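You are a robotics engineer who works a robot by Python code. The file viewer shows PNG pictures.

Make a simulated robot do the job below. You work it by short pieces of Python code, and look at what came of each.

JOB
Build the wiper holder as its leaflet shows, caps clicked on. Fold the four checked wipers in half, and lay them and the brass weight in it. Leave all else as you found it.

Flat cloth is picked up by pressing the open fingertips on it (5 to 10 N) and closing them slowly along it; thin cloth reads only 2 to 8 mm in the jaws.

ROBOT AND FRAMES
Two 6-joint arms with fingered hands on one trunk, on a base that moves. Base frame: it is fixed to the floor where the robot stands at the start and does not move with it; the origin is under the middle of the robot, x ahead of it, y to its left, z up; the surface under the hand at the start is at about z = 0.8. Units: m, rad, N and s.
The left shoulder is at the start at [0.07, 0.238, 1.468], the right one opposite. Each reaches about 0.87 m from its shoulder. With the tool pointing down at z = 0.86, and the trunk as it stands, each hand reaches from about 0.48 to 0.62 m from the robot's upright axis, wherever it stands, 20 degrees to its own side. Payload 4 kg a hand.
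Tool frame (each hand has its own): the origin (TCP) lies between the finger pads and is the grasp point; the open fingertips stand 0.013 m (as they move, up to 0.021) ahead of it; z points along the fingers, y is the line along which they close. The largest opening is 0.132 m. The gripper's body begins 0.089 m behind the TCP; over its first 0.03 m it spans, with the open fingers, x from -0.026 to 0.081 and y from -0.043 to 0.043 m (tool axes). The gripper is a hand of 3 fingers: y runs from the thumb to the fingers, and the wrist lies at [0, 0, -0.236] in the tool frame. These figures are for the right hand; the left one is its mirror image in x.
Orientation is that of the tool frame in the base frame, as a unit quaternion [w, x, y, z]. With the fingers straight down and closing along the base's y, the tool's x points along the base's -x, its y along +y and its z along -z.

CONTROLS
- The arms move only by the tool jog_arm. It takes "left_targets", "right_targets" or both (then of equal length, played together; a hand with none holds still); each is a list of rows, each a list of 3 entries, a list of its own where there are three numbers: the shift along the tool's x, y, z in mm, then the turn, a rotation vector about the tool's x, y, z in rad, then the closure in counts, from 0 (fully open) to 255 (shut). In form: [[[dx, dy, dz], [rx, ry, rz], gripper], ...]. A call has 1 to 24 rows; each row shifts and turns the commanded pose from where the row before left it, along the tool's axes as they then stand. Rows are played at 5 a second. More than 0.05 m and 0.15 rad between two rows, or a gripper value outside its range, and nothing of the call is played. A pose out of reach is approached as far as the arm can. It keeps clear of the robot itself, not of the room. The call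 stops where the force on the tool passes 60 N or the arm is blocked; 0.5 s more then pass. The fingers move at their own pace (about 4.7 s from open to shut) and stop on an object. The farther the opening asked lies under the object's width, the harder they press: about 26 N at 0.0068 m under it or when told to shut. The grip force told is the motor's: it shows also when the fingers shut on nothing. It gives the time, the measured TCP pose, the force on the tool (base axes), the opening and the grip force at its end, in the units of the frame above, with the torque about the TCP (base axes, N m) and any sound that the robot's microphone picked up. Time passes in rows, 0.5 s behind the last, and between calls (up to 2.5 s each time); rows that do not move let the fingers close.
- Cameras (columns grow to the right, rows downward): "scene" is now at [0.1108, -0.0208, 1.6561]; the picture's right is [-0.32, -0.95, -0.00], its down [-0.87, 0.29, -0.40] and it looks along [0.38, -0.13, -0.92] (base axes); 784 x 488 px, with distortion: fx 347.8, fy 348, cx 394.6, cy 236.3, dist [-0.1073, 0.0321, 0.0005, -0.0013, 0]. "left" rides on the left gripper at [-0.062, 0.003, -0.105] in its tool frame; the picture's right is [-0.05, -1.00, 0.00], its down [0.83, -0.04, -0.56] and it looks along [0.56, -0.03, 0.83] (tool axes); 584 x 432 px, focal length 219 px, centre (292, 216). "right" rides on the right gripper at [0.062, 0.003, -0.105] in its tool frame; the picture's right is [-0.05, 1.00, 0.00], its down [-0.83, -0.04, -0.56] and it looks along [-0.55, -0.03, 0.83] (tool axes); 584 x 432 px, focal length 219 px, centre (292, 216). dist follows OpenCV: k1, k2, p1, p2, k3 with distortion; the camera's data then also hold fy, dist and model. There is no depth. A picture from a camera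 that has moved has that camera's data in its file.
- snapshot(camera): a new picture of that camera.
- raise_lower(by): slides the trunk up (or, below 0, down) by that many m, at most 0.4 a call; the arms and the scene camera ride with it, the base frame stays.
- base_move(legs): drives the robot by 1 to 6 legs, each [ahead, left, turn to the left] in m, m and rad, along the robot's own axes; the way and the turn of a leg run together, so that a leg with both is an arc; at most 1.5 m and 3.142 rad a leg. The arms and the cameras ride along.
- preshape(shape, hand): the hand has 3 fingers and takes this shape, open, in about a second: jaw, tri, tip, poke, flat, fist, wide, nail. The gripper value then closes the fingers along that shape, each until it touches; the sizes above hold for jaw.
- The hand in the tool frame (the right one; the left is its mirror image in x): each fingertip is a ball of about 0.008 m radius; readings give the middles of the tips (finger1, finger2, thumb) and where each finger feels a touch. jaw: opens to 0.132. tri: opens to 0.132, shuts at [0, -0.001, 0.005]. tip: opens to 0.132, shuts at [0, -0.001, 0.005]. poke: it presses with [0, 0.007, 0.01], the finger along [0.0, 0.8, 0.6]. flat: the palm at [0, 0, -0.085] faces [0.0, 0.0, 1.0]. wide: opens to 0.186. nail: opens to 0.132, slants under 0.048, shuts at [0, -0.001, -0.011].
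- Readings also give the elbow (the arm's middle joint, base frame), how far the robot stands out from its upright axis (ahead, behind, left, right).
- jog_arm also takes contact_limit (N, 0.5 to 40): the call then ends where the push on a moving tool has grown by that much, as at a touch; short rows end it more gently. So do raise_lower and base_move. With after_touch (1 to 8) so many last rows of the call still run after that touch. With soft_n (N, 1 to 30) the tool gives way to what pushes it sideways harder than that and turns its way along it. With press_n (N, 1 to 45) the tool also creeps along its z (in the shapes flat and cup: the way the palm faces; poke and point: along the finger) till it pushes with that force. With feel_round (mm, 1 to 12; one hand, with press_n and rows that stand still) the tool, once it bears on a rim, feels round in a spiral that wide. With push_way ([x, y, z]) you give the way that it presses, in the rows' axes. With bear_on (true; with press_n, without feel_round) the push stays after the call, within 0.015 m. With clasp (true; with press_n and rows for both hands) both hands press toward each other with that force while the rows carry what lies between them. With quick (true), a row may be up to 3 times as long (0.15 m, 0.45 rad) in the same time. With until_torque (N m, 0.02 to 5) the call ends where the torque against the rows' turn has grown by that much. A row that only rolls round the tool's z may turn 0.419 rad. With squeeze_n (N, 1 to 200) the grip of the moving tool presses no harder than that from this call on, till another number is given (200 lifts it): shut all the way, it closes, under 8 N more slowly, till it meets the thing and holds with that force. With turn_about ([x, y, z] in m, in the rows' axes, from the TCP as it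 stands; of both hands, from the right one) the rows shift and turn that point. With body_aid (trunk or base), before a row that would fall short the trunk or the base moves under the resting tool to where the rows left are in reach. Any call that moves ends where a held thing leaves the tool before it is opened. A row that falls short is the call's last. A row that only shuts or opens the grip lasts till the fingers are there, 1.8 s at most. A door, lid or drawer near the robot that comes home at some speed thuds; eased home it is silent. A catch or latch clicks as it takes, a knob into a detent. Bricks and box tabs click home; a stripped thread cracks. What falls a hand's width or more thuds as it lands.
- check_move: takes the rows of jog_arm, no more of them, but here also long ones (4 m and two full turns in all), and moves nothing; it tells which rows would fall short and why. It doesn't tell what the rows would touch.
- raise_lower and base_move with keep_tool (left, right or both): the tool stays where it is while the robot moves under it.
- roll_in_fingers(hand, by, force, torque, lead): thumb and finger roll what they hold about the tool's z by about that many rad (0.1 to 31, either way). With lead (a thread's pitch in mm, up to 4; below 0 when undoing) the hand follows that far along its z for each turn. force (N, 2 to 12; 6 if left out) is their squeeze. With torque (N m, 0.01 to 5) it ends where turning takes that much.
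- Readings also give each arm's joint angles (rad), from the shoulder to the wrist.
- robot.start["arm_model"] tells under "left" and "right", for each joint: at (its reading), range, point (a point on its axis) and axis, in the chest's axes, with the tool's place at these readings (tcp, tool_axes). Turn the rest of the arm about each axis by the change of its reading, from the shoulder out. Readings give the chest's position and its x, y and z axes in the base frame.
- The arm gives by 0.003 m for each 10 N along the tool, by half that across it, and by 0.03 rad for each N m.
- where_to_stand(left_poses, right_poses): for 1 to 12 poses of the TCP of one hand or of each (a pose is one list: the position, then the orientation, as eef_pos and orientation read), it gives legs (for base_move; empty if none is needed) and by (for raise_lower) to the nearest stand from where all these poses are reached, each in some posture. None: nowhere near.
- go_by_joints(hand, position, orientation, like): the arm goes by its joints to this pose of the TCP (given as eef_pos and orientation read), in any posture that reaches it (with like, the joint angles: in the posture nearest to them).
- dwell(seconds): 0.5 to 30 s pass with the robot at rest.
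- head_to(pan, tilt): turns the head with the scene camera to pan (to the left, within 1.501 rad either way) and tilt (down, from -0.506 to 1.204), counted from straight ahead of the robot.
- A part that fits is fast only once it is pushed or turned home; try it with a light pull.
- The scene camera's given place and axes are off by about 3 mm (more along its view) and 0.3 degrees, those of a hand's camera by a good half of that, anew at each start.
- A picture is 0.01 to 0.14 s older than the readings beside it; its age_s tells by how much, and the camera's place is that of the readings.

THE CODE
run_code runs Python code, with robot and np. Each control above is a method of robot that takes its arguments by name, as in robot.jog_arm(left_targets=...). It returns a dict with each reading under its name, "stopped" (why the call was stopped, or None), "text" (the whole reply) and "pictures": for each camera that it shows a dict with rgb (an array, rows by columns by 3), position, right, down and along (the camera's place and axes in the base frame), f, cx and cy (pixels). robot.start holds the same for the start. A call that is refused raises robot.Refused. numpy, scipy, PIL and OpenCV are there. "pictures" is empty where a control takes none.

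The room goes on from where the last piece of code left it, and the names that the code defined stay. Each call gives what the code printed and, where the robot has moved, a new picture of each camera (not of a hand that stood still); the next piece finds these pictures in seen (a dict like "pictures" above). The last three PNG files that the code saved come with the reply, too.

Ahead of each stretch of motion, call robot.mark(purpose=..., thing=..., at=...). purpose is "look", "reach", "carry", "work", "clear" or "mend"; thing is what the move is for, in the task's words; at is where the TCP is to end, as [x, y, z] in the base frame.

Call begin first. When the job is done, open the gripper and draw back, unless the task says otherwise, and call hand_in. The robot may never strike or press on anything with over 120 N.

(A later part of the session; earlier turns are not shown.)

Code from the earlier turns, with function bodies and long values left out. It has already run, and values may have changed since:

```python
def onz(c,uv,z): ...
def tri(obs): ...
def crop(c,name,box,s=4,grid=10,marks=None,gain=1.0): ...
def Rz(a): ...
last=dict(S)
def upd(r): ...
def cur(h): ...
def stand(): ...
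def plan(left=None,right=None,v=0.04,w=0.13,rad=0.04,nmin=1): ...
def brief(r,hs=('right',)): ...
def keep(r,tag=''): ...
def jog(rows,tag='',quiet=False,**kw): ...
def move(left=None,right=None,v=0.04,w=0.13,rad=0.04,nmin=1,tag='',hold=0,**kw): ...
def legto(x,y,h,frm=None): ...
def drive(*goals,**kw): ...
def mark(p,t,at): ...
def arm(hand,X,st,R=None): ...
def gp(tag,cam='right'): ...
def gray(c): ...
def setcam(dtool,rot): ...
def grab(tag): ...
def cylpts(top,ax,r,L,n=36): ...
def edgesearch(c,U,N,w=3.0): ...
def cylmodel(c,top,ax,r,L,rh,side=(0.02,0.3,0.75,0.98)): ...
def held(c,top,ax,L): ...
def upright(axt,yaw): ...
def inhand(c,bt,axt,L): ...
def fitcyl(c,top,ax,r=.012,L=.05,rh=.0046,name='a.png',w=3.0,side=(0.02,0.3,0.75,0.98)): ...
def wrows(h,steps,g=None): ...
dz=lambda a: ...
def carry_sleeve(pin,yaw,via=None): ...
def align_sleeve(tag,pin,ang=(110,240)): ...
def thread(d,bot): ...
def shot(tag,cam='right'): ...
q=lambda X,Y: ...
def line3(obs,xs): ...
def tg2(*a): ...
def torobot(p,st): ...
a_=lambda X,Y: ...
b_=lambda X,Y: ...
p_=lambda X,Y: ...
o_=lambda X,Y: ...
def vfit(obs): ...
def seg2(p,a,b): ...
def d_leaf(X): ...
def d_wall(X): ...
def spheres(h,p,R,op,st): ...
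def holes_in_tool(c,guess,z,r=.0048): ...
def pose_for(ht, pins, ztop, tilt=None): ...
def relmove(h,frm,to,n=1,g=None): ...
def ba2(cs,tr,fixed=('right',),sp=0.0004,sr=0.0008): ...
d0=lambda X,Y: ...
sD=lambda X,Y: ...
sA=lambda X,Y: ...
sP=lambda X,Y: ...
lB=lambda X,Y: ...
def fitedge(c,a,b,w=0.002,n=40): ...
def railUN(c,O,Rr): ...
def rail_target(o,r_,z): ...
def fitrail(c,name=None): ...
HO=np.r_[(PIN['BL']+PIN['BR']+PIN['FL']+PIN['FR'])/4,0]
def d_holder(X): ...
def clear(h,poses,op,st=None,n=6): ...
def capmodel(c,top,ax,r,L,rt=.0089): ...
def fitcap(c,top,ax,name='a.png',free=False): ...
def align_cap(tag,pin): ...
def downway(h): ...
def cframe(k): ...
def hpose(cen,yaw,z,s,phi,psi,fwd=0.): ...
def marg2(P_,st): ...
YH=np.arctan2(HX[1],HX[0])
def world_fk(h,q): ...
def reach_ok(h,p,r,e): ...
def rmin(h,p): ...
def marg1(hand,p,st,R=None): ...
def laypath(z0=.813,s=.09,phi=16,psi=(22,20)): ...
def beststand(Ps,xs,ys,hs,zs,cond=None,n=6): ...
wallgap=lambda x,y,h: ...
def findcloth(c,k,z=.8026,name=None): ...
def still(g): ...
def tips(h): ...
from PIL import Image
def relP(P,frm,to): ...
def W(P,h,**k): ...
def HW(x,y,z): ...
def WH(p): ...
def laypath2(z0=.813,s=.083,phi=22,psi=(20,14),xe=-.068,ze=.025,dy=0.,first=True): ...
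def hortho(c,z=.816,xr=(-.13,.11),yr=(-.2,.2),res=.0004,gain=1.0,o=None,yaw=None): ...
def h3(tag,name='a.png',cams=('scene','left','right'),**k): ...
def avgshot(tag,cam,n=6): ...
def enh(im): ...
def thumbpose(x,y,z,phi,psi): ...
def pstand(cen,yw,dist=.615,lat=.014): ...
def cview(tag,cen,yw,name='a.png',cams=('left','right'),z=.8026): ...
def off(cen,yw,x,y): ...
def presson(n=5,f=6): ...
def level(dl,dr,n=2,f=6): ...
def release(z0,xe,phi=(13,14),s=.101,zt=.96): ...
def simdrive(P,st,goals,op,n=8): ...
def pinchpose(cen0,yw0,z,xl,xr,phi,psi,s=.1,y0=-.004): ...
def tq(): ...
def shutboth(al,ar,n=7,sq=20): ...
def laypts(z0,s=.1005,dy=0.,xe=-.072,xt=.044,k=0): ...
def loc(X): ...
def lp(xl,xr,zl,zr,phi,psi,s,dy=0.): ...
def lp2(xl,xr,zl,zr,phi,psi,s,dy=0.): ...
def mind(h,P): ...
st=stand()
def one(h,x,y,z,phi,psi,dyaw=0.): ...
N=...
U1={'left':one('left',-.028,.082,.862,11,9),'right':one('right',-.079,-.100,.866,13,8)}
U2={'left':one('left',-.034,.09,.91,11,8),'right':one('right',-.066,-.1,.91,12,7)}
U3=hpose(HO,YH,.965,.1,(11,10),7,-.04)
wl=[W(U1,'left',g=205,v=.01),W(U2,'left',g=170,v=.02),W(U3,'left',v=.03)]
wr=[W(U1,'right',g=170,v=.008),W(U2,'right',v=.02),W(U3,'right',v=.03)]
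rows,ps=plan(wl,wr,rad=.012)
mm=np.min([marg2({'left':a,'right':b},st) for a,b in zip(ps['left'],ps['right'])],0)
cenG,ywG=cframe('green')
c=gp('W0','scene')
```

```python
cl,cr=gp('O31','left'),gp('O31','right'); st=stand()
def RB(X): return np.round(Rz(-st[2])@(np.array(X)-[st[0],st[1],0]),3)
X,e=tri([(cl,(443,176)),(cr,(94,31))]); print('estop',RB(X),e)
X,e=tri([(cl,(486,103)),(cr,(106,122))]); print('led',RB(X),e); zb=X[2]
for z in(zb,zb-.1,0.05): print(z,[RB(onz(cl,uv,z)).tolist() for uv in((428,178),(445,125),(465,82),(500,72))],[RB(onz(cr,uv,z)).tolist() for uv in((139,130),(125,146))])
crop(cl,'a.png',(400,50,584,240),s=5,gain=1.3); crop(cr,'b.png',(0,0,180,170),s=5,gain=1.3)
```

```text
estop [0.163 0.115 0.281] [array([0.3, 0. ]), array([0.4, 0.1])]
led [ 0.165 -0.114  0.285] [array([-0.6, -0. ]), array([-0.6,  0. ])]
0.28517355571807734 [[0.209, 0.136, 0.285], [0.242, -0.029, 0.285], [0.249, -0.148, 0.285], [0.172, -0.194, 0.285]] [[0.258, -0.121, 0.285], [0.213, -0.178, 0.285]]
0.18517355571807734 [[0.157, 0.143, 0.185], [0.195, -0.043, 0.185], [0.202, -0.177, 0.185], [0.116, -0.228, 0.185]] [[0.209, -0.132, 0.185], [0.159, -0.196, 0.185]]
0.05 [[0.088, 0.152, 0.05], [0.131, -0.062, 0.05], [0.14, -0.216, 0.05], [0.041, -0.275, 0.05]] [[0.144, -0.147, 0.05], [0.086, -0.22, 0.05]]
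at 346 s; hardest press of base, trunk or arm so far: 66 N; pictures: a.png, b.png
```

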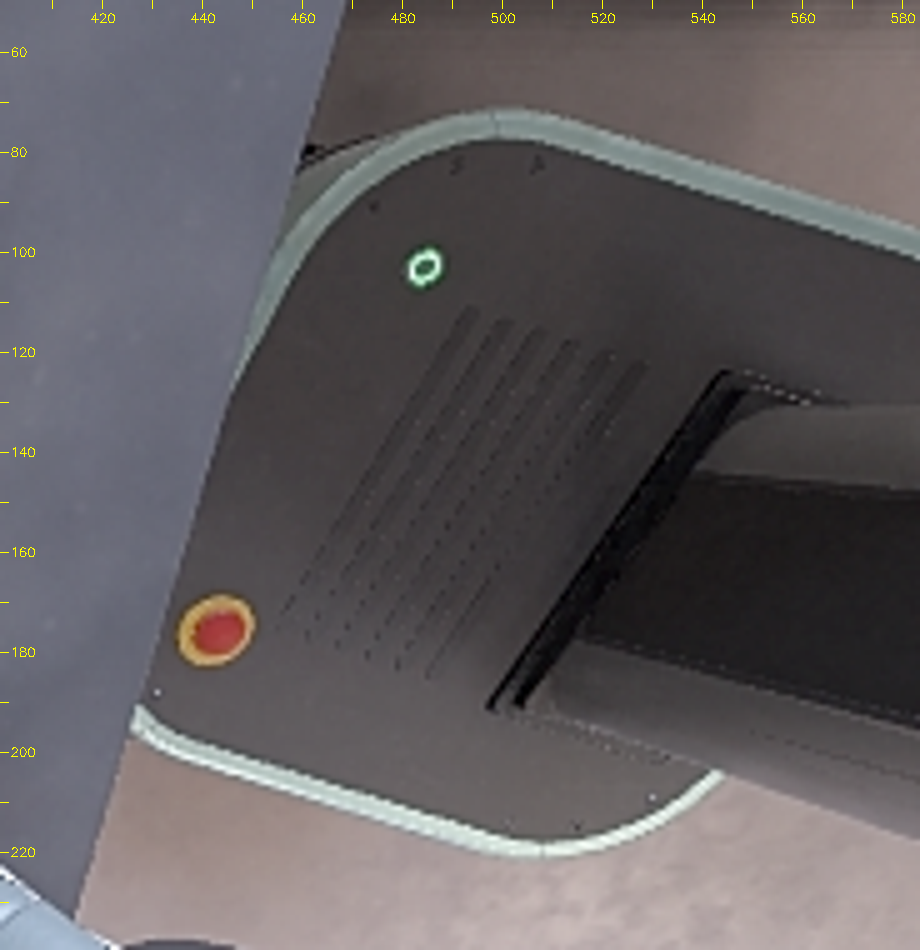

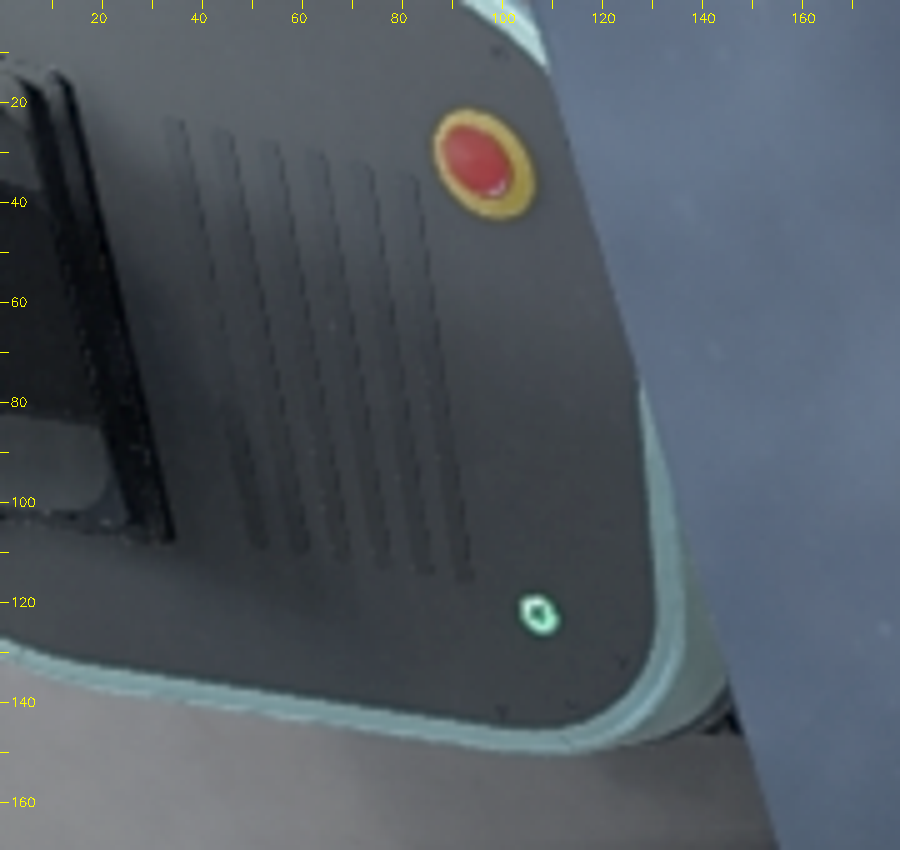

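```python
legc=[(0.318,0.655),(0.322,0.70),(0.362,0.652),(0.366,0.697),(0.5,0.64),(0.6,0.63)]
def legclear(x,y,h):
    m=9
    for L in legc:
        q=np.abs(Rz(-h)[:2,:2]@(np.array(L)-[x,y]))-[.27-.06,.21-.06]
        m=min(m,np.linalg.norm(np.maximum(q,0))+min(max(q),0)-.06)
    return m
res=[]
for h in np.arange(-.5,.55,.05):
  for x in np.arange(-.02,.22,.01):
    for y in np.arange(.2,.95,.02):
      lc=legclear(x,y,h)
      if lc<.025: continue
      q=Rz(-h)[:2,:2]@(cenG-[x,y])
      if not(.56<q[0]<.72 and abs(q[1])<.2): continue
      for zc in(1.1,1.16,1.22,1.28):
        s0=(x,y,h,zc); ms=[];ph_=[]
        for hh in('left','right'):
            b=max((marg1(hh,P[hh][0],s0,P[hh][1]),ph) for ph in(0,4,8) for P in[hpose(cenG,ywG,.813,.1,ph,.3)]); ms.append(b[0]); ph_.append(b[1])
            if b[0]<-.02: break
        if min(ms)>-.02: res.append((min(ms),x,y,h,zc,lc,*ph_,*ms))
res.sort(reverse=True); print(np.round(np.array(res[:15]),3))
```

```text
[[ 0.035  0.05   0.44   0.1    1.1    0.027  0.     8.     0.035  0.055]
 [ 0.033  0.06   0.42   0.15   1.1    0.031  0.     8.     0.033  0.051]
 [ 0.029  0.04   0.44   0.05   1.1    0.033  0.     8.     0.042  0.029]
 [ 0.029  0.03   0.46  -0.     1.1    0.03   0.     8.     0.043  0.029]
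 [ 0.026  0.05   0.42   0.1    1.1    0.038  0.     8.     0.04   0.026]
 [ 0.022  0.02   0.48  -0.05   1.1    0.028  0.     8.     0.042  0.022]
 [ 0.022  0.1    0.38   0.3    1.16   0.033  0.     8.     0.022  0.035]
 [ 0.021  0.06   0.4    0.15   1.1    0.045  0.     8.     0.036  0.021]
 [ 0.02   0.03   0.46  -0.     1.16   0.03   0.     8.     0.02   0.034]
 [ 0.019  0.07   0.4    0.2    1.1    0.038  0.     8.     0.029  0.019]
 [ 0.019  0.04   0.44   0.05   1.16   0.033  0.     8.     0.019  0.028]
 [ 0.017  0.07   0.38   0.2    1.1    0.052  0.     8.     0.03   0.017]
 [ 0.017  0.05   0.42   0.1    1.16   0.038  0.     8.     0.017  0.019]
 [ 0.016  0.03   0.42   0.05   1.1    0.054  0.     8.     0.017  0.016]
 [ 0.015  0.11   0.38   0.35   1.16   0.028  0.     8.     0.015  0.016]]
at 346 s; hardest press of base, trunk or arm so far: 66 N; pictures: none, as the robot has not moved
```

```python
DR=.088; cenG2=off(cenG,ywG,-DR,0); GS=(*pstand(cenG2,ywG,.62,.014),st[3]); print(np.round(GS,3),legclear(*GS[:3]))
for phi,psi in((18,5),(20,5.5),(22,6),(24,6.5)):
    print(phi,psi,[marg2(hpose(cenG,ywG,.818,.1,phi,psi,x),GS) for x in(-.072,-.072-DR/2,-.072-DR)])
print(marg2(hpose(cenG2,ywG,.813,.1,2,.3,.004),GS))
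Pn={h:cur(h) for h in('left','right')}
simdrive(Pn,st,[(-0.17,0.33,-0.17),GS[:3]],.044,n=5)
for t in np.linspace(0,1,6): print(round(legclear(*(np.array([-0.17,0.33,-0.17])*(1-t)+np.array(GS[:3])*t)),3),end=' ')
```

```text
[ 0.008  0.644 -0.148  1.309] 0.0326334749713158
18 5 [[0.078, 0.087], [0.093, 0.105], [0.011, 0.044]]
20 5.5 [[0.082, 0.09], [0.104, 0.117], [0.025, 0.06]]
22 6 [[0.085, 0.091], [0.116, 0.13], [0.04, 0.076]]
24 6.5 [[0.086, 0.092], [0.128, 0.143], [0.054, 0.092]]
[0.036, 0.053]
([-0.24, 0.03, -0.31], (0.056, 'holder', 'right', 'tip'), [0.37, -0.24, 0.96])
([-0.22, 0.11, -0.27], (0.043, 'holder', 'right', 'tip'), [0.4, -0.14, 0.96])
([-0.2, 0.18, -0.24], (0.059, 'holder', 'right', 'tip'), [0.42, -0.05, 0.96])
([-0.18, 0.25, -0.2], (0.123, 'holder', 'right', 'tip'), [0.45, 0.05, 0.96])
([-0.17, 0.33, -0.17], (0.126, 'leaf', 'right', 'tip'), [0.47, 0.14, 0.96])
([-0.13, 0.39, -0.17], (0.142, 'leaf', 'right', 'dip'), [0.51, 0.21, 0.96])
([-0.1, 0.46, -0.16], (0.182, 'leaf', 'right', 'pip'), [0.54, 0.28, 0.96])
([-0.06, 0.52, -0.16], (0.238, 'leaf', 'right', 'pip'), [0.58, 0.34, 0.96])
([-0.03, 0.58, -0.15], (0.277, 'wall', 'right', 'pip'), [0.62, 0.41, 0.96])
([0.01, 0.64, -0.15], (0.248, 'wall', 'right', 'pip'), [0.65, 0.47, 0.96])
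0.273 0.206 0.144 0.092 0.06 0.033
at 346 s; hardest press of base, trunk or arm so far: 66 N; pictures: none, as the robot has not moved
```

```python
GS=(*pstand(cenG2,ywG,.622,.006),st[3])
simdrive(Pn,st,[GS[:3]],.044,n=9)
a,b,th=legto(*GS[:3]); lc=[]
for t in np.linspace(.1,1,10):
    tt=th*t; V=np.array([[np.sin(tt),-(1-np.cos(tt))],[1-np.cos(tt),np.sin(tt)]])/th; xy=np.array(st[:2])+Rz(st[2])[:2,:2]@V@np.array([a,b]); lc.append(round(legclear(*xy,st[2]+tt),3))
print(lc)
```

```text
([-0.23, 0.03, -0.32], (0.049, 'holder', 'right', 'tip'), [0.37, -0.25, 0.96])
([-0.2, 0.11, -0.3], (0.034, 'holder', 'right', 'tip'), [0.41, -0.16, 0.96])
([-0.16, 0.18, -0.28], (0.058, 'holder', 'right', 'tip'), [0.45, -0.07, 0.96])
([-0.13, 0.25, -0.26], (0.088, 'leaf', 'right', 'tip'), [0.49, 0.01, 0.96])
([-0.1, 0.33, -0.23], (0.067, 'leaf', 'right', 'tip'), [0.53, 0.1, 0.96])
([-0.07, 0.41, -0.21], (0.1, 'leaf', 'right', 'pip'), [0.56, 0.19, 0.96])
([-0.04, 0.48, -0.19], (0.178, 'leaf', 'right', 'pip'), [0.59, 0.28, 0.96])
([-0.02, 0.56, -0.17], (0.259, 'leaf', 'right', 'wrist'), [0.62, 0.37, 0.96])
([0.0, 0.64, -0.15], (0.251, 'wall', 'right', 'pip'), [0.65, 0.46, 0.96])
[np.float64(0.573), np.float64(0.497), np.float64(0.421), np.float64(0.346), np.float64(0.271), np.float64(0.199), np.float64(0.131), np.float64(0.073), np.float64(0.045), np.float64(0.035)]
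at 346 s; hardest press of base, trunk or arm so far: 66 N; pictures: none, as the robot has not moved
```

```python
mark('reach','green wiper',hpose(cenG,ywG,.82,.1,24,7,-.072)['right'][0])
r=drive((GS[0]-.004,GS[1],GS[2]))
print(legclear(*stand()[:3]))
for cam in('left','right','scene'): avgshot('G0',cam,3)
cview('G0',cenG,ywG)
```

```text
t 350.8 stopped: None
  left [0.6295 0.689  0.9645] rpy [ 0.126 -0.193 -1.503] F [-0.1, -0.2, 0.2] T [0.04, -0.01, 0.02] open 0.0432 grip 0.0
  right [0.6474 0.4902 0.9644] rpy [ 0.125  0.18  -1.45 ] F [-0.6, 0.7, -0.3] T [-0.1, -0.11, -0.03] open 0.044 grip 0.0
  | hardest press of base, trunk or arm so far: 66 N
stand (0.0027, 0.6475, -0.134, 1.3094) [0.72, 0.27, 0.3, 0.3]
0.03942364605169746
at 351 s; hardest press of base, trunk or arm so far: 66 N; pictures: scene, right, left, a.png
```

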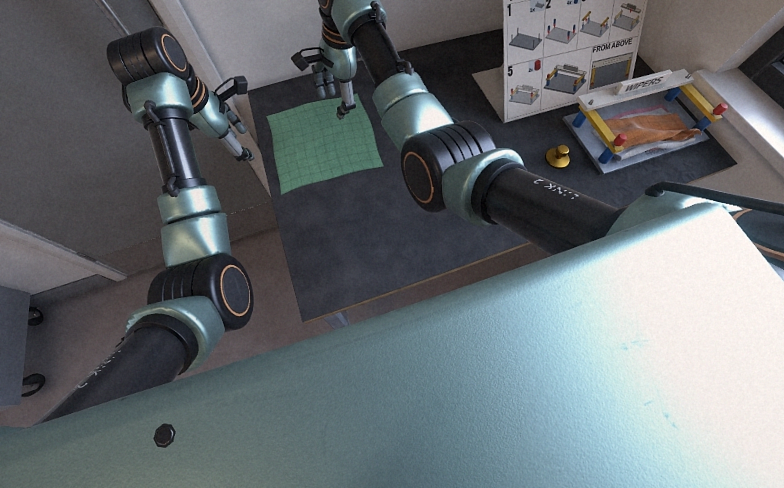

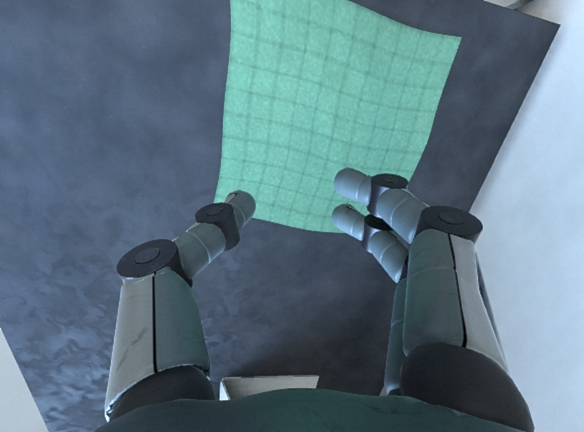

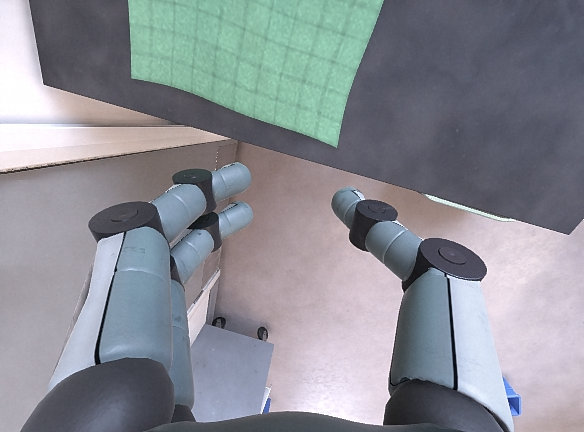

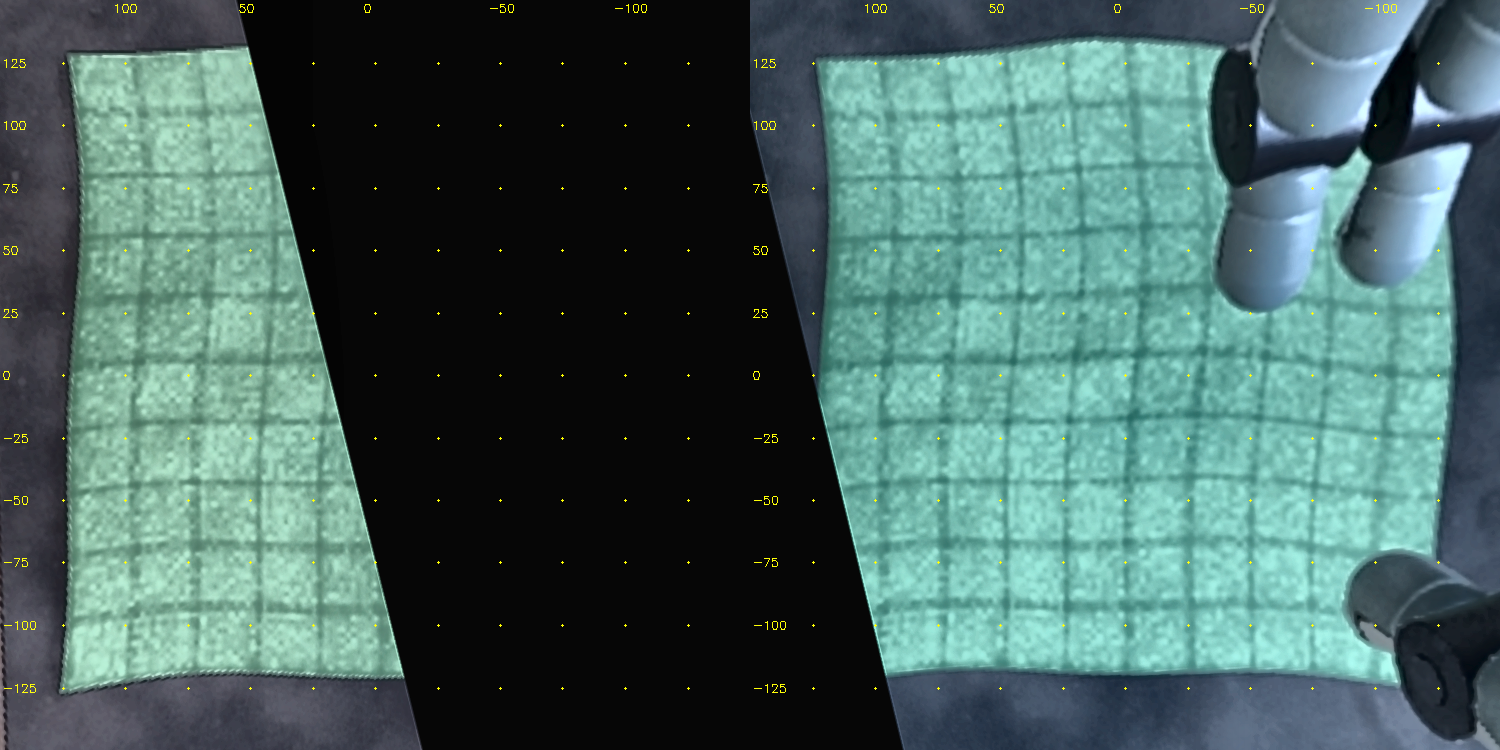

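```python
st=stand()
tgt=np.array(st[:2])+Rz(st[2])[:2,:2]@[.617,-.010]; print(tgt,tgt-cenG)
def thumbs(cen,yw_,z,phi,psi,x=-.104,s=.099,y0=-.001):
    out={}
    for h,sg in(('left',1),('right',-1)):
        R=hpose(cen,yw_,z,0,phi,psi)[h][1]; t=np.array(last[h+'_fingertips'][2])
        out[h]=(np.r_[off(cen,yw_,x,y0+sg*s),z]-R@t,R)
    return out
D0=thumbs(cenG,ywG,.86,22,7); D1=thumbs(cenG,ywG,.819,24,7); D2=thumbs(tgt,ywG,.812,24,7); D1c=thumbs(cenG,ywG,.812,24,7)
print([marg2(P,st) for P in(D0,D1,D1c,D2)],marg2(hpose(tgt,ywG,.813,.1,2,.3,.004),st))
if min(marg2(D2,st))>.04:
    mark('reach','green wiper',D1['right'][0])
    r=move([W(D0,'left',v=.035),W(D1,'left',v=.018)],[W(D0,'right',v=.035),W(D1,'right',v=.018)],rad=.03)
    if not r['stopped']:
        mark('work','green wiper',D2['right'][0])
        wts=np.array([.5,1,1,1,1,1,1,.5]); wts/=wts.sum()
        r=jog({h:[still(170)]*4+wrows(h,[(D2[h][0]-D1c[h][0])*w for w in wts]) for h in('left','right')},press_n=4)
        for cam in('left','right','scene'): avgshot('G1',cam,2)
        cview('G1',tgt,ywG,cams=('scene','right'))
```

```text
[0.6128 0.5552] [-0.0929  0.0299]
[[0.134, 0.165], [0.081, 0.109], [0.071, 0.1], [0.065, 0.082]] [0.042, 0.063]
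t 352.6 stopped: None
  left [0.6485 0.6353 0.8262] rpy [ 0.139 -0.414 -1.774] F [-0.3, -0.2, 0.1] T [0.02, -0.04, 0.04] open 0.0432 grip 0.0
  right [0.6172 0.4346 0.8263] rpy [ 0.136  0.412 -1.668] F [-0.6, 0.8, -0.2] T [-0.1, -0.11, -0.07] open 0.044 grip 0.0
  | left joints allow a turn about the tool's z of: [2.967, -2.967]
  | right joints allow a turn about the tool's z of: [2.967, -2.967]
  | hardest press of base, trunk or arm so far: 66 N
t 355.5 stopped: None
  left [0.5605 0.6566 0.818 ] rpy [ 0.146 -0.415 -1.774] F [6.7, -0.8, 11.2] T [0.0, 0.13, 0.05] open 0.041 grip 0.0
  right [0.5287 0.4687 0.8191] rpy [ 0.141  0.411 -1.666] F [4.0, -0.7, 6.9] T [-0.06, 0.04, -0.03] open 0.0435 grip 0.0
  | left_touch: [-, -, [0.005, -0.0289, 0.0146]]
  | right_touch: [-, -, [-0.0047, -0.0323, 0.0139]]
  | left joints allow a turn about the tool's z of: [2.967, -2.967]
  | right joints allow a turn about the tool's z of: [2.967, -2.967]
  | hardest press of base, trunk or arm so far: 66 N
at 356 s; hardest press of base, trunk or arm so far: 66 N; pictures: scene, right, left, a.png
```

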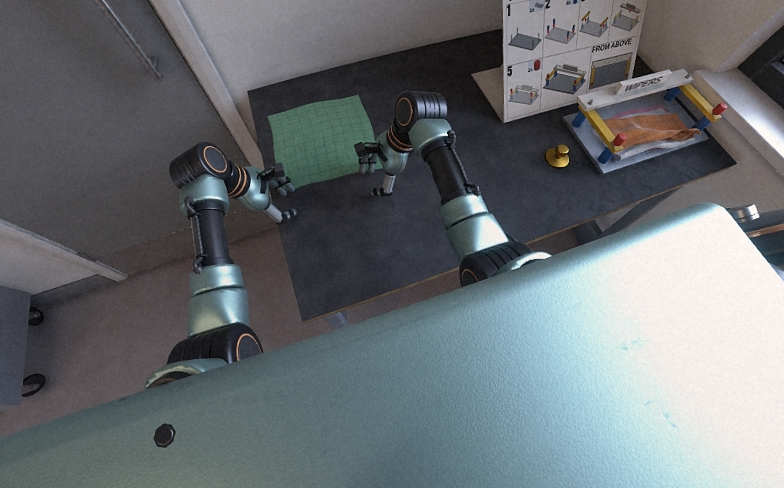

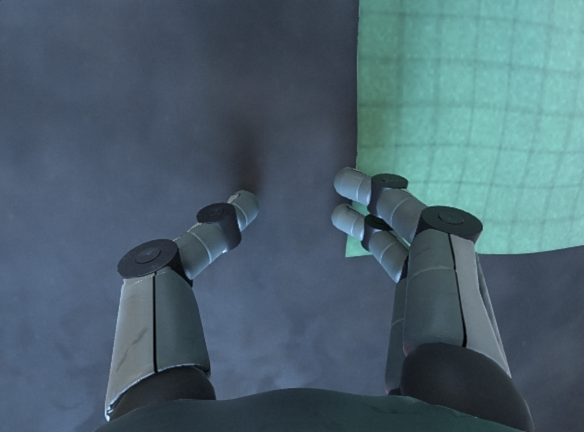

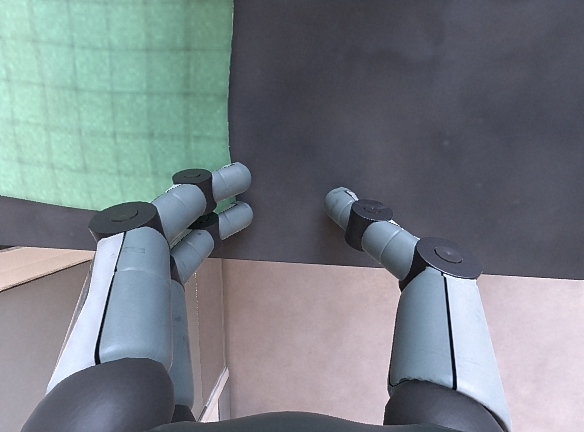

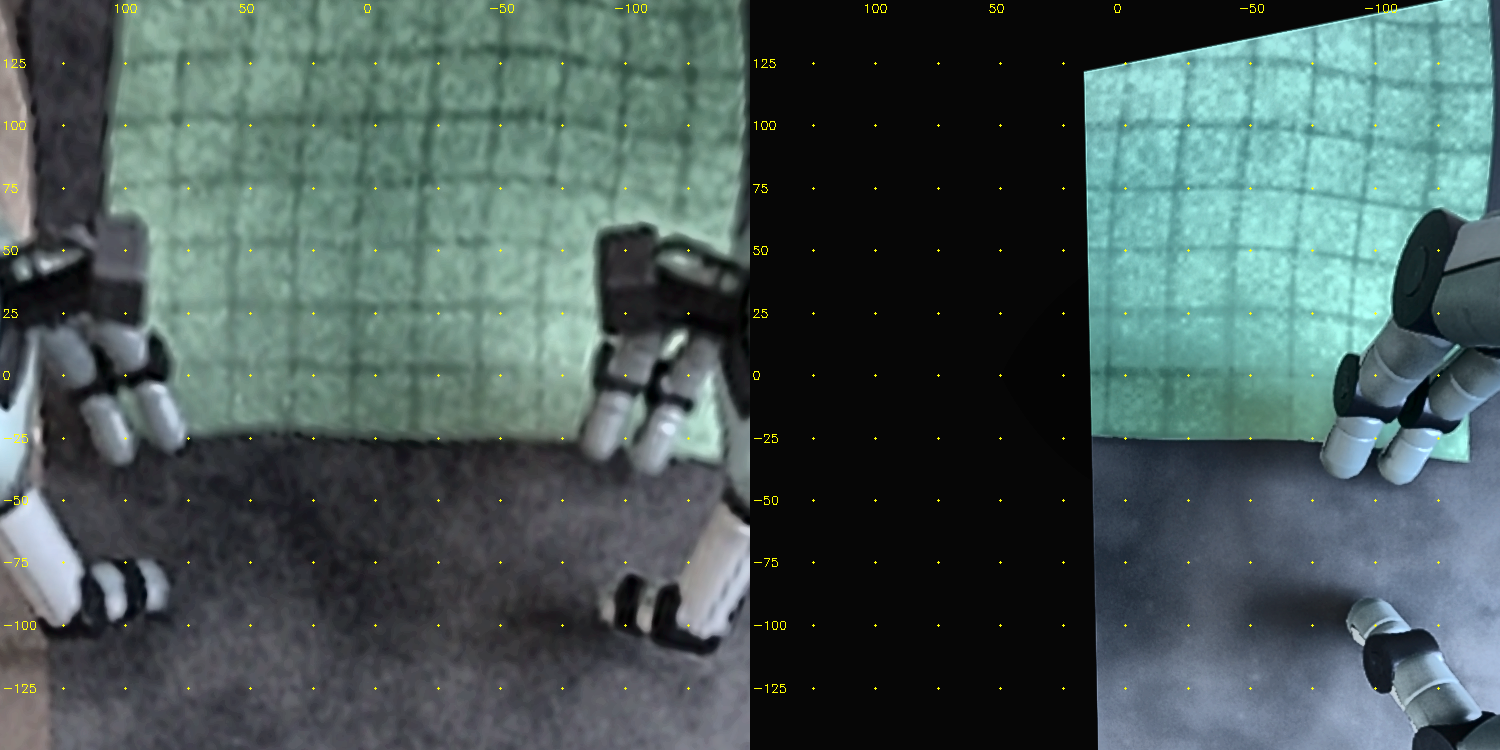

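```python
st=stand()
for x in(-.078,-.083,-.088):
  for zc in(st[3],1.28,1.26):
    print(x,zc,[marg2(hpose(cenG,ywG,.814,.1,ph,.3,x),(*st[:3],zc)) for ph in(2,4)])
cview('G1',cenG,ywG,cams=('left','right'))
```

```text
-0.078 1.3096 [[-0.005, 0.036], [0.0, 0.039]]
-0.078 1.28 [[0.029, 0.071], [0.035, 0.074]]
-0.078 1.26 [[0.051, 0.092], [0.056, 0.096]]
-0.083 1.3096 [[0.008, 0.049], [0.013, 0.053]]
-0.083 1.28 [[0.043, 0.084], [0.048, 0.088]]
-0.083 1.26 [[0.064, 0.092], [0.07, 0.105]]
-0.088 1.3096 [[0.021, 0.062], [0.027, 0.066]]
-0.088 1.28 [[0.056, 0.088], [0.062, 0.1]]
-0.088 1.26 [[0.065, 0.083], [0.075, 0.096]]
at 356 s; hardest press of base, trunk or arm so far: 66 N; pictures: a.png
```

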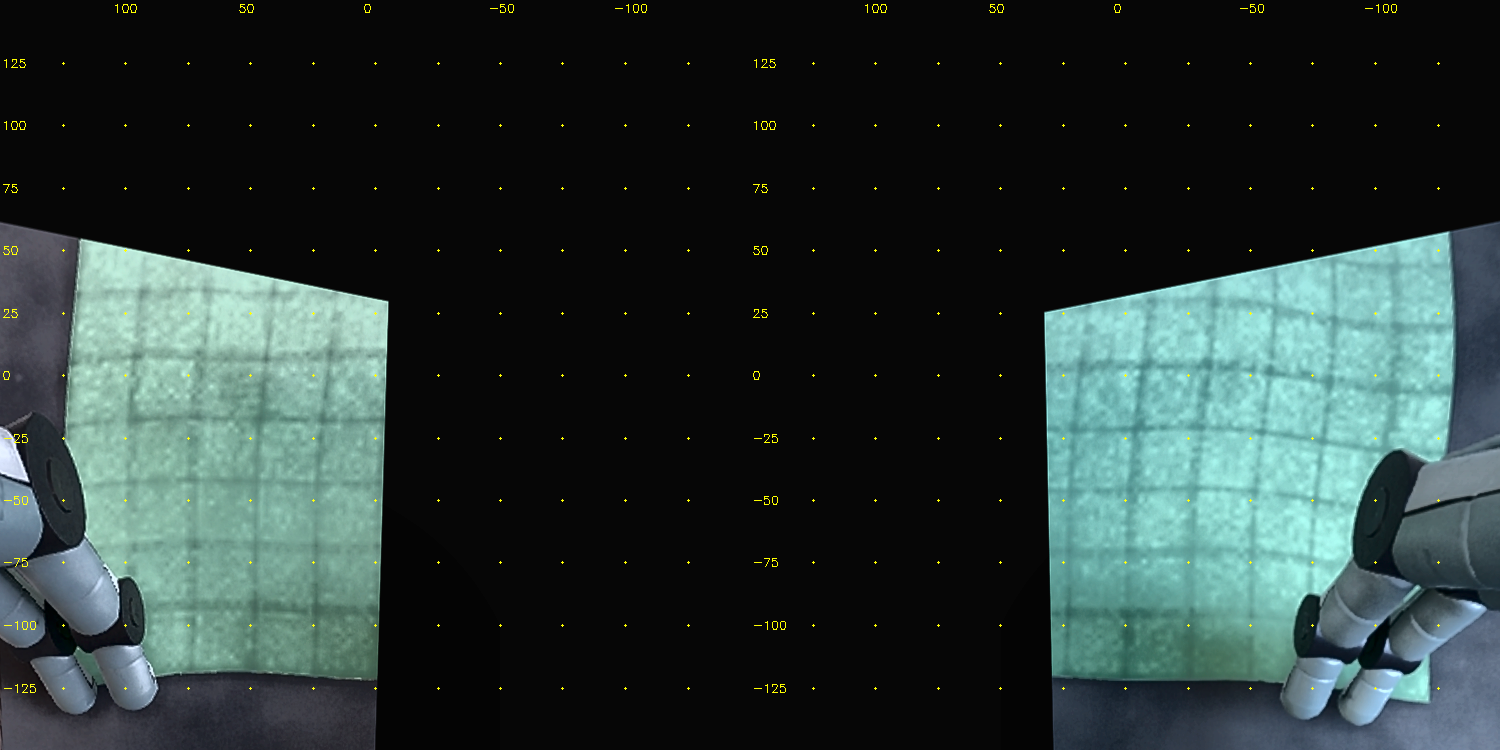

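```python
yw=ywG
E0={h:(cur(h)[0]+[0.012,0,.022],cur(h)[1]) for h in('left','right')}
E1=pinchpose(cenG,ywG,.84,-.108,-.11,(8,6),(0,0),s=.098,y0=.0); E2=pinchpose(cenG,ywG,.822,-.096,-.096,(2,1),(-.3,-.4),s=.098,y0=.0)
wl=[W(E0,'left',v=.02),W(E1,'left',v=.03),W(E2,'left',v=.015)]; wr=[W(E0,'right',v=.02),W(E1,'right',v=.03),W(E2,'right',v=.015)]
_,ps=plan(wl,wr,rad=.015)
mm=np.min([marg2({'left':a,'right':b},st) for a,b in zip(ps['left'],ps['right'])],0); print(mm,marg2(pinchpose(cenG,ywG,.813,-.096,-.096,(2,1),(-.3,-.4),s=.098,y0=.0),st))
if mm.min()>.03:
    mark('mend','green wiper',E2['right'][0])
    r=move(wl,wr,rad=.015)
    t0=tq(); r=presson(); t1=tq()
    for h in t0: print(h,'lever',round(-(t1[h][1]-t0[h][1])/(t1[h][0][2]-t0[h][0][2]),4))
```

```text
[0.044 0.063] [0.033, 0.071]
t 357.3 stopped: None
  left [0.6211 0.6374 0.8155] rpy [-0.019 -0.034 -1.721] F [-0.5, -0.7, 1.5] T [0.11, -0.07, 0.02] open 0.0437 grip 0.0
  right [0.5936 0.443  0.8177] rpy [-0.016  0.019 -1.718] F [-0.5, 0.8, -0.3] T [-0.13, -0.09, -0.01] open 0.0437 grip 0.0
  | left joints allow a turn about the tool's z of: [3.142, -2.793]
  | right joints allow a turn about the tool's z of: [2.793, -3.142]
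  | hardest press of base, trunk or arm so far: 66 N
t 358.5 stopped: None
  left [0.6223 0.6372 0.8145] rpy [-0.013 -0.034 -1.721] F [-1.3, 0.2, 6.2] T [0.02, -0.21, 0.03] open 0.0437 grip 0.1
  right [0.5947 0.4432 0.8153] rpy [-0.006  0.018 -1.719] F [-1.2, 0.0, 5.2] T [-0.18, -0.24, -0.02] open 0.0437 grip 0.0
  | left joints allow a turn about the tool's z of: [3.142, -2.793]
  | right joints allow a turn about the tool's z of: [2.793, -3.142]
  | hardest press of base, trunk or arm so far: 66 N
left lever 0.0323
right lever 0.0283
at 359 s; hardest press of base, trunk or arm so far: 66 N; pictures: scene, right, left
```

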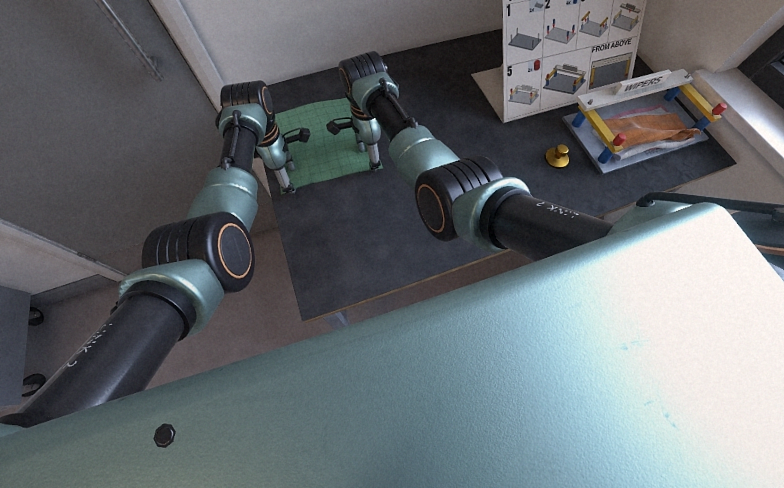

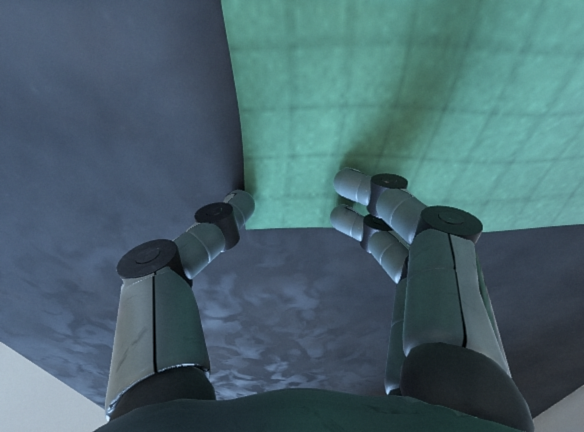

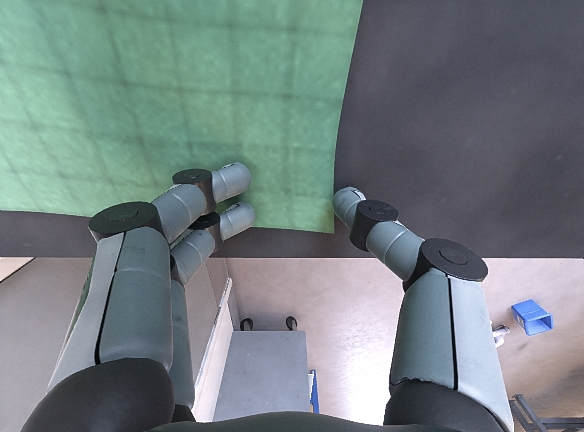

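```python
mark('work','green wiper',cur('right')[0]-0.097*np.array([np.cos(st[2]),np.sin(st[2]),0]))
r=upd(robot.base_move(legs=[[-0.098,0,0]])); keep(r,'drive'); brief(r,('left','right')); print(stand())
cenG3=cenG-0.098*np.array([np.cos(st[2]),np.sin(st[2])])
for cam in('left','right','scene'): avgshot('G2',cam,3)
cview('G2',cenG3,ywG); cview('G2',cenG3,ywG,'b.png',('scene',))
```

```text
t 360.2 stopped: None
  left [0.523  0.6515 0.8143] rpy [-0.017 -0.035 -1.719] F [-3.6, 0.2, 5.4] T [0.02, -0.14, 0.03] open 0.0428 grip 0.1
  right [0.4962 0.4581 0.8151] rpy [-0.009  0.021 -1.718] F [-1.9, 0.6, 5.9] T [-0.08, -0.23, -0.02] open 0.0423 grip 0.2
  | hardest press of base, trunk or arm so far: 66 N
(-0.0939, 0.6606, -0.133, 1.3095)
at 360 s; hardest press of base, trunk or arm so far: 66 N; pictures: scene, right, left, a.png, b.png
```

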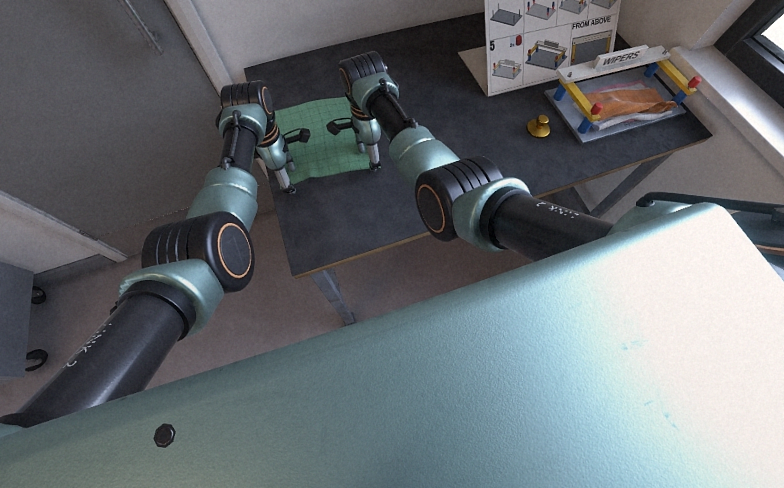

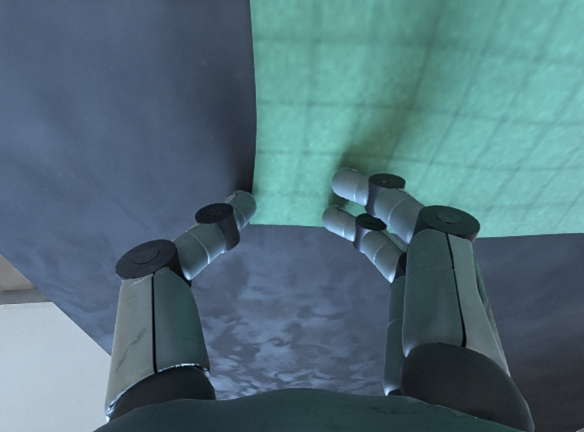

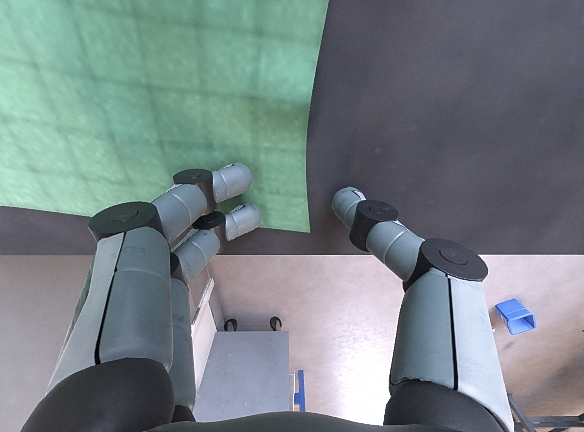

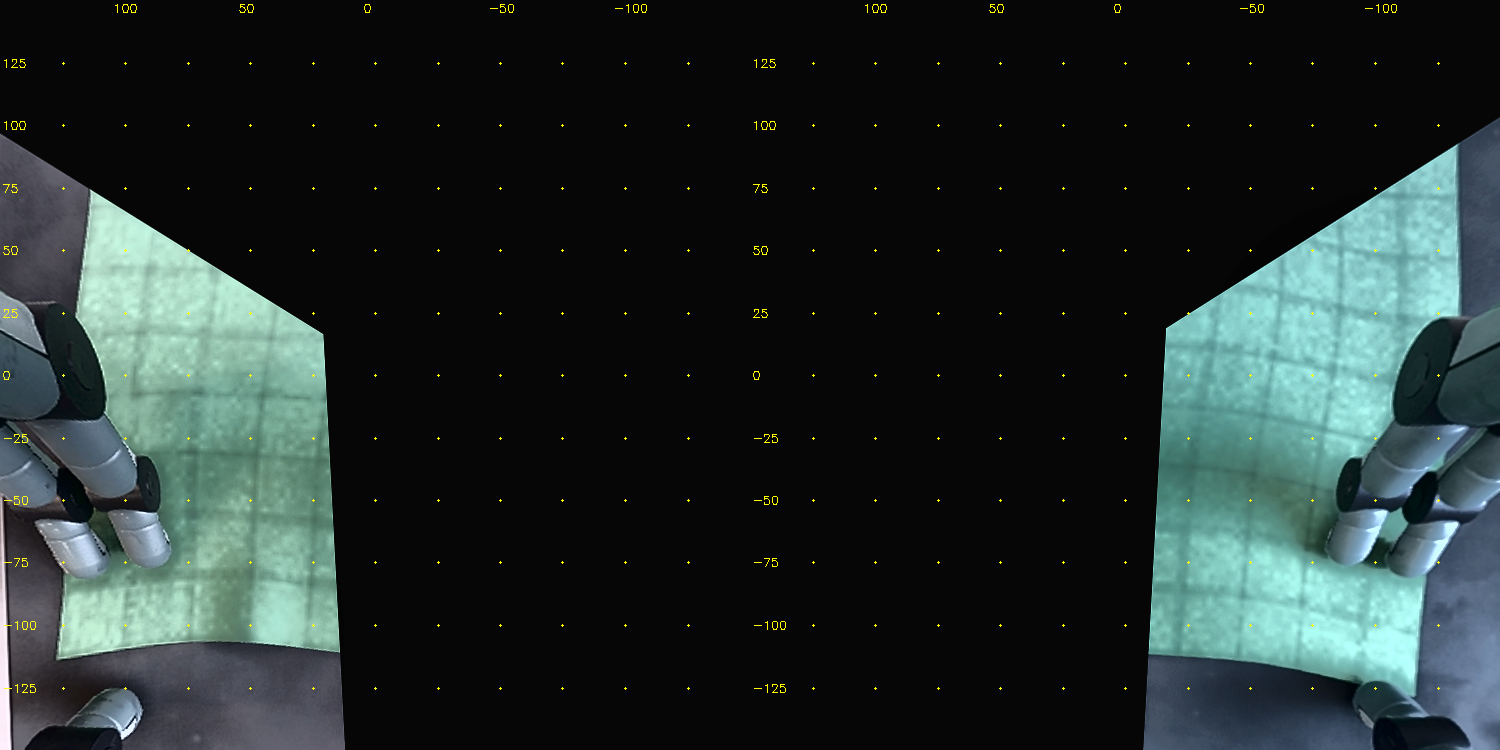

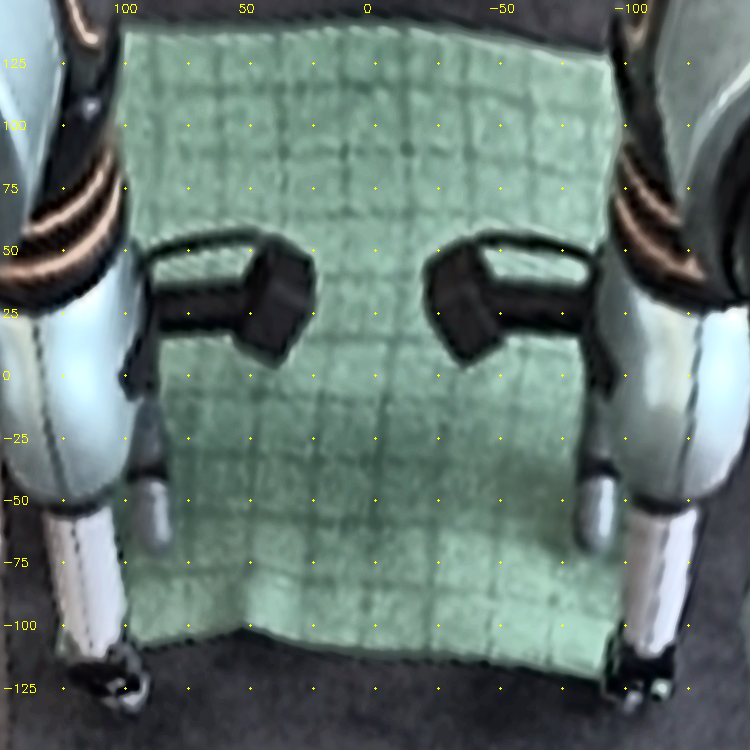

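```python
cenG4,ywG4=off(cenG3,ywG,.005,-.001),ywG-.062; print(cenG4)
for hd,dist,lat in((ywG4,.62,.012),(-.19,.62,.008),(-.17,.62,.008)):
    GS=(*pstand(cenG4,hd,dist,lat),st[3]); print(np.round(GS,3),round(legclear(*GS[:3]),3),marg2(hpose(cenG4,ywG4,.813,.1,2,.3,.002),GS),marg2(hpose(cenG4,ywG4,.87,.1,3,2,.002),GS))
GS=(*pstand(cenG4,-.19,.62,.008),st[3])
if legclear(*GS[:3])>.028:
    mark('reach','green wiper',hpose(cenG4,ywG4,.815,.1,2,.3)['right'][0])
    r=jog({h:wrows(h,[[0,0,.008],[0,0,.012],[0,0,.008]]) for h in('left','right')})
    r=drive((GS[0]-.002,GS[1],GS[2])); print(legclear(*stand()[:3]))
    for cam in('left','right','scene'): avgshot('G3',cam,3)
    cview('G3',cenG4,ywG4)
```

```text
[0.6134 0.5366]
[ 0.01   0.678 -0.21   1.31 ] 0.031 [0.042, 0.057] [0.06, 0.05]
[ 0.006  0.662 -0.19   1.31 ] 0.033 [0.039, 0.061] [0.071, 0.04]
[ 0.004  0.649 -0.17   1.31 ] 0.035 [0.033, 0.063] [0.076, 0.035]
t 361.4 stopped: None
  left [0.524  0.6516 0.8412] rpy [-0.019 -0.034 -1.721] F [-0.5, 0.0, 0.0] T [0.0, -0.08, 0.02] open 0.0445 grip 0.2
  right [0.4976 0.4582 0.8416] rpy [-0.011  0.02  -1.718] F [-0.4, 0.5, -0.4] T [-0.08, -0.08, 0.0] open 0.044 grip 0.0
  | left joints allow a turn about the tool's z of: [3.142, -2.793]
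  | right joints allow a turn about the tool's z of: [2.793, -3.142]
  | hardest press of base, trunk or arm so far: 66 N
t 363.2 stopped: None
  left [0.6221 0.6148 0.842 ] rpy [-0.019 -0.036 -1.78 ] F [-0.4, -0.6, 0.0] T [0.11, -0.07, 0.01] open 0.0442 grip 0.0
  right [0.5832 0.4228 0.8427] rpy [-0.011  0.022 -1.776] F [-0.6, 0.6, -0.1] T [-0.1, -0.11, 0.0] open 0.044 grip 0.0
  | hardest press of base, trunk or arm so far: 66 N
stand (0.0057, 0.6604, -0.194, 1.3094) [0.68, 0.26, 0.31, 0.3]
0.03273220960395362
at 363 s; hardest press of base, trunk or arm so far: 66 N; pictures: scene, right, left, a.png
```

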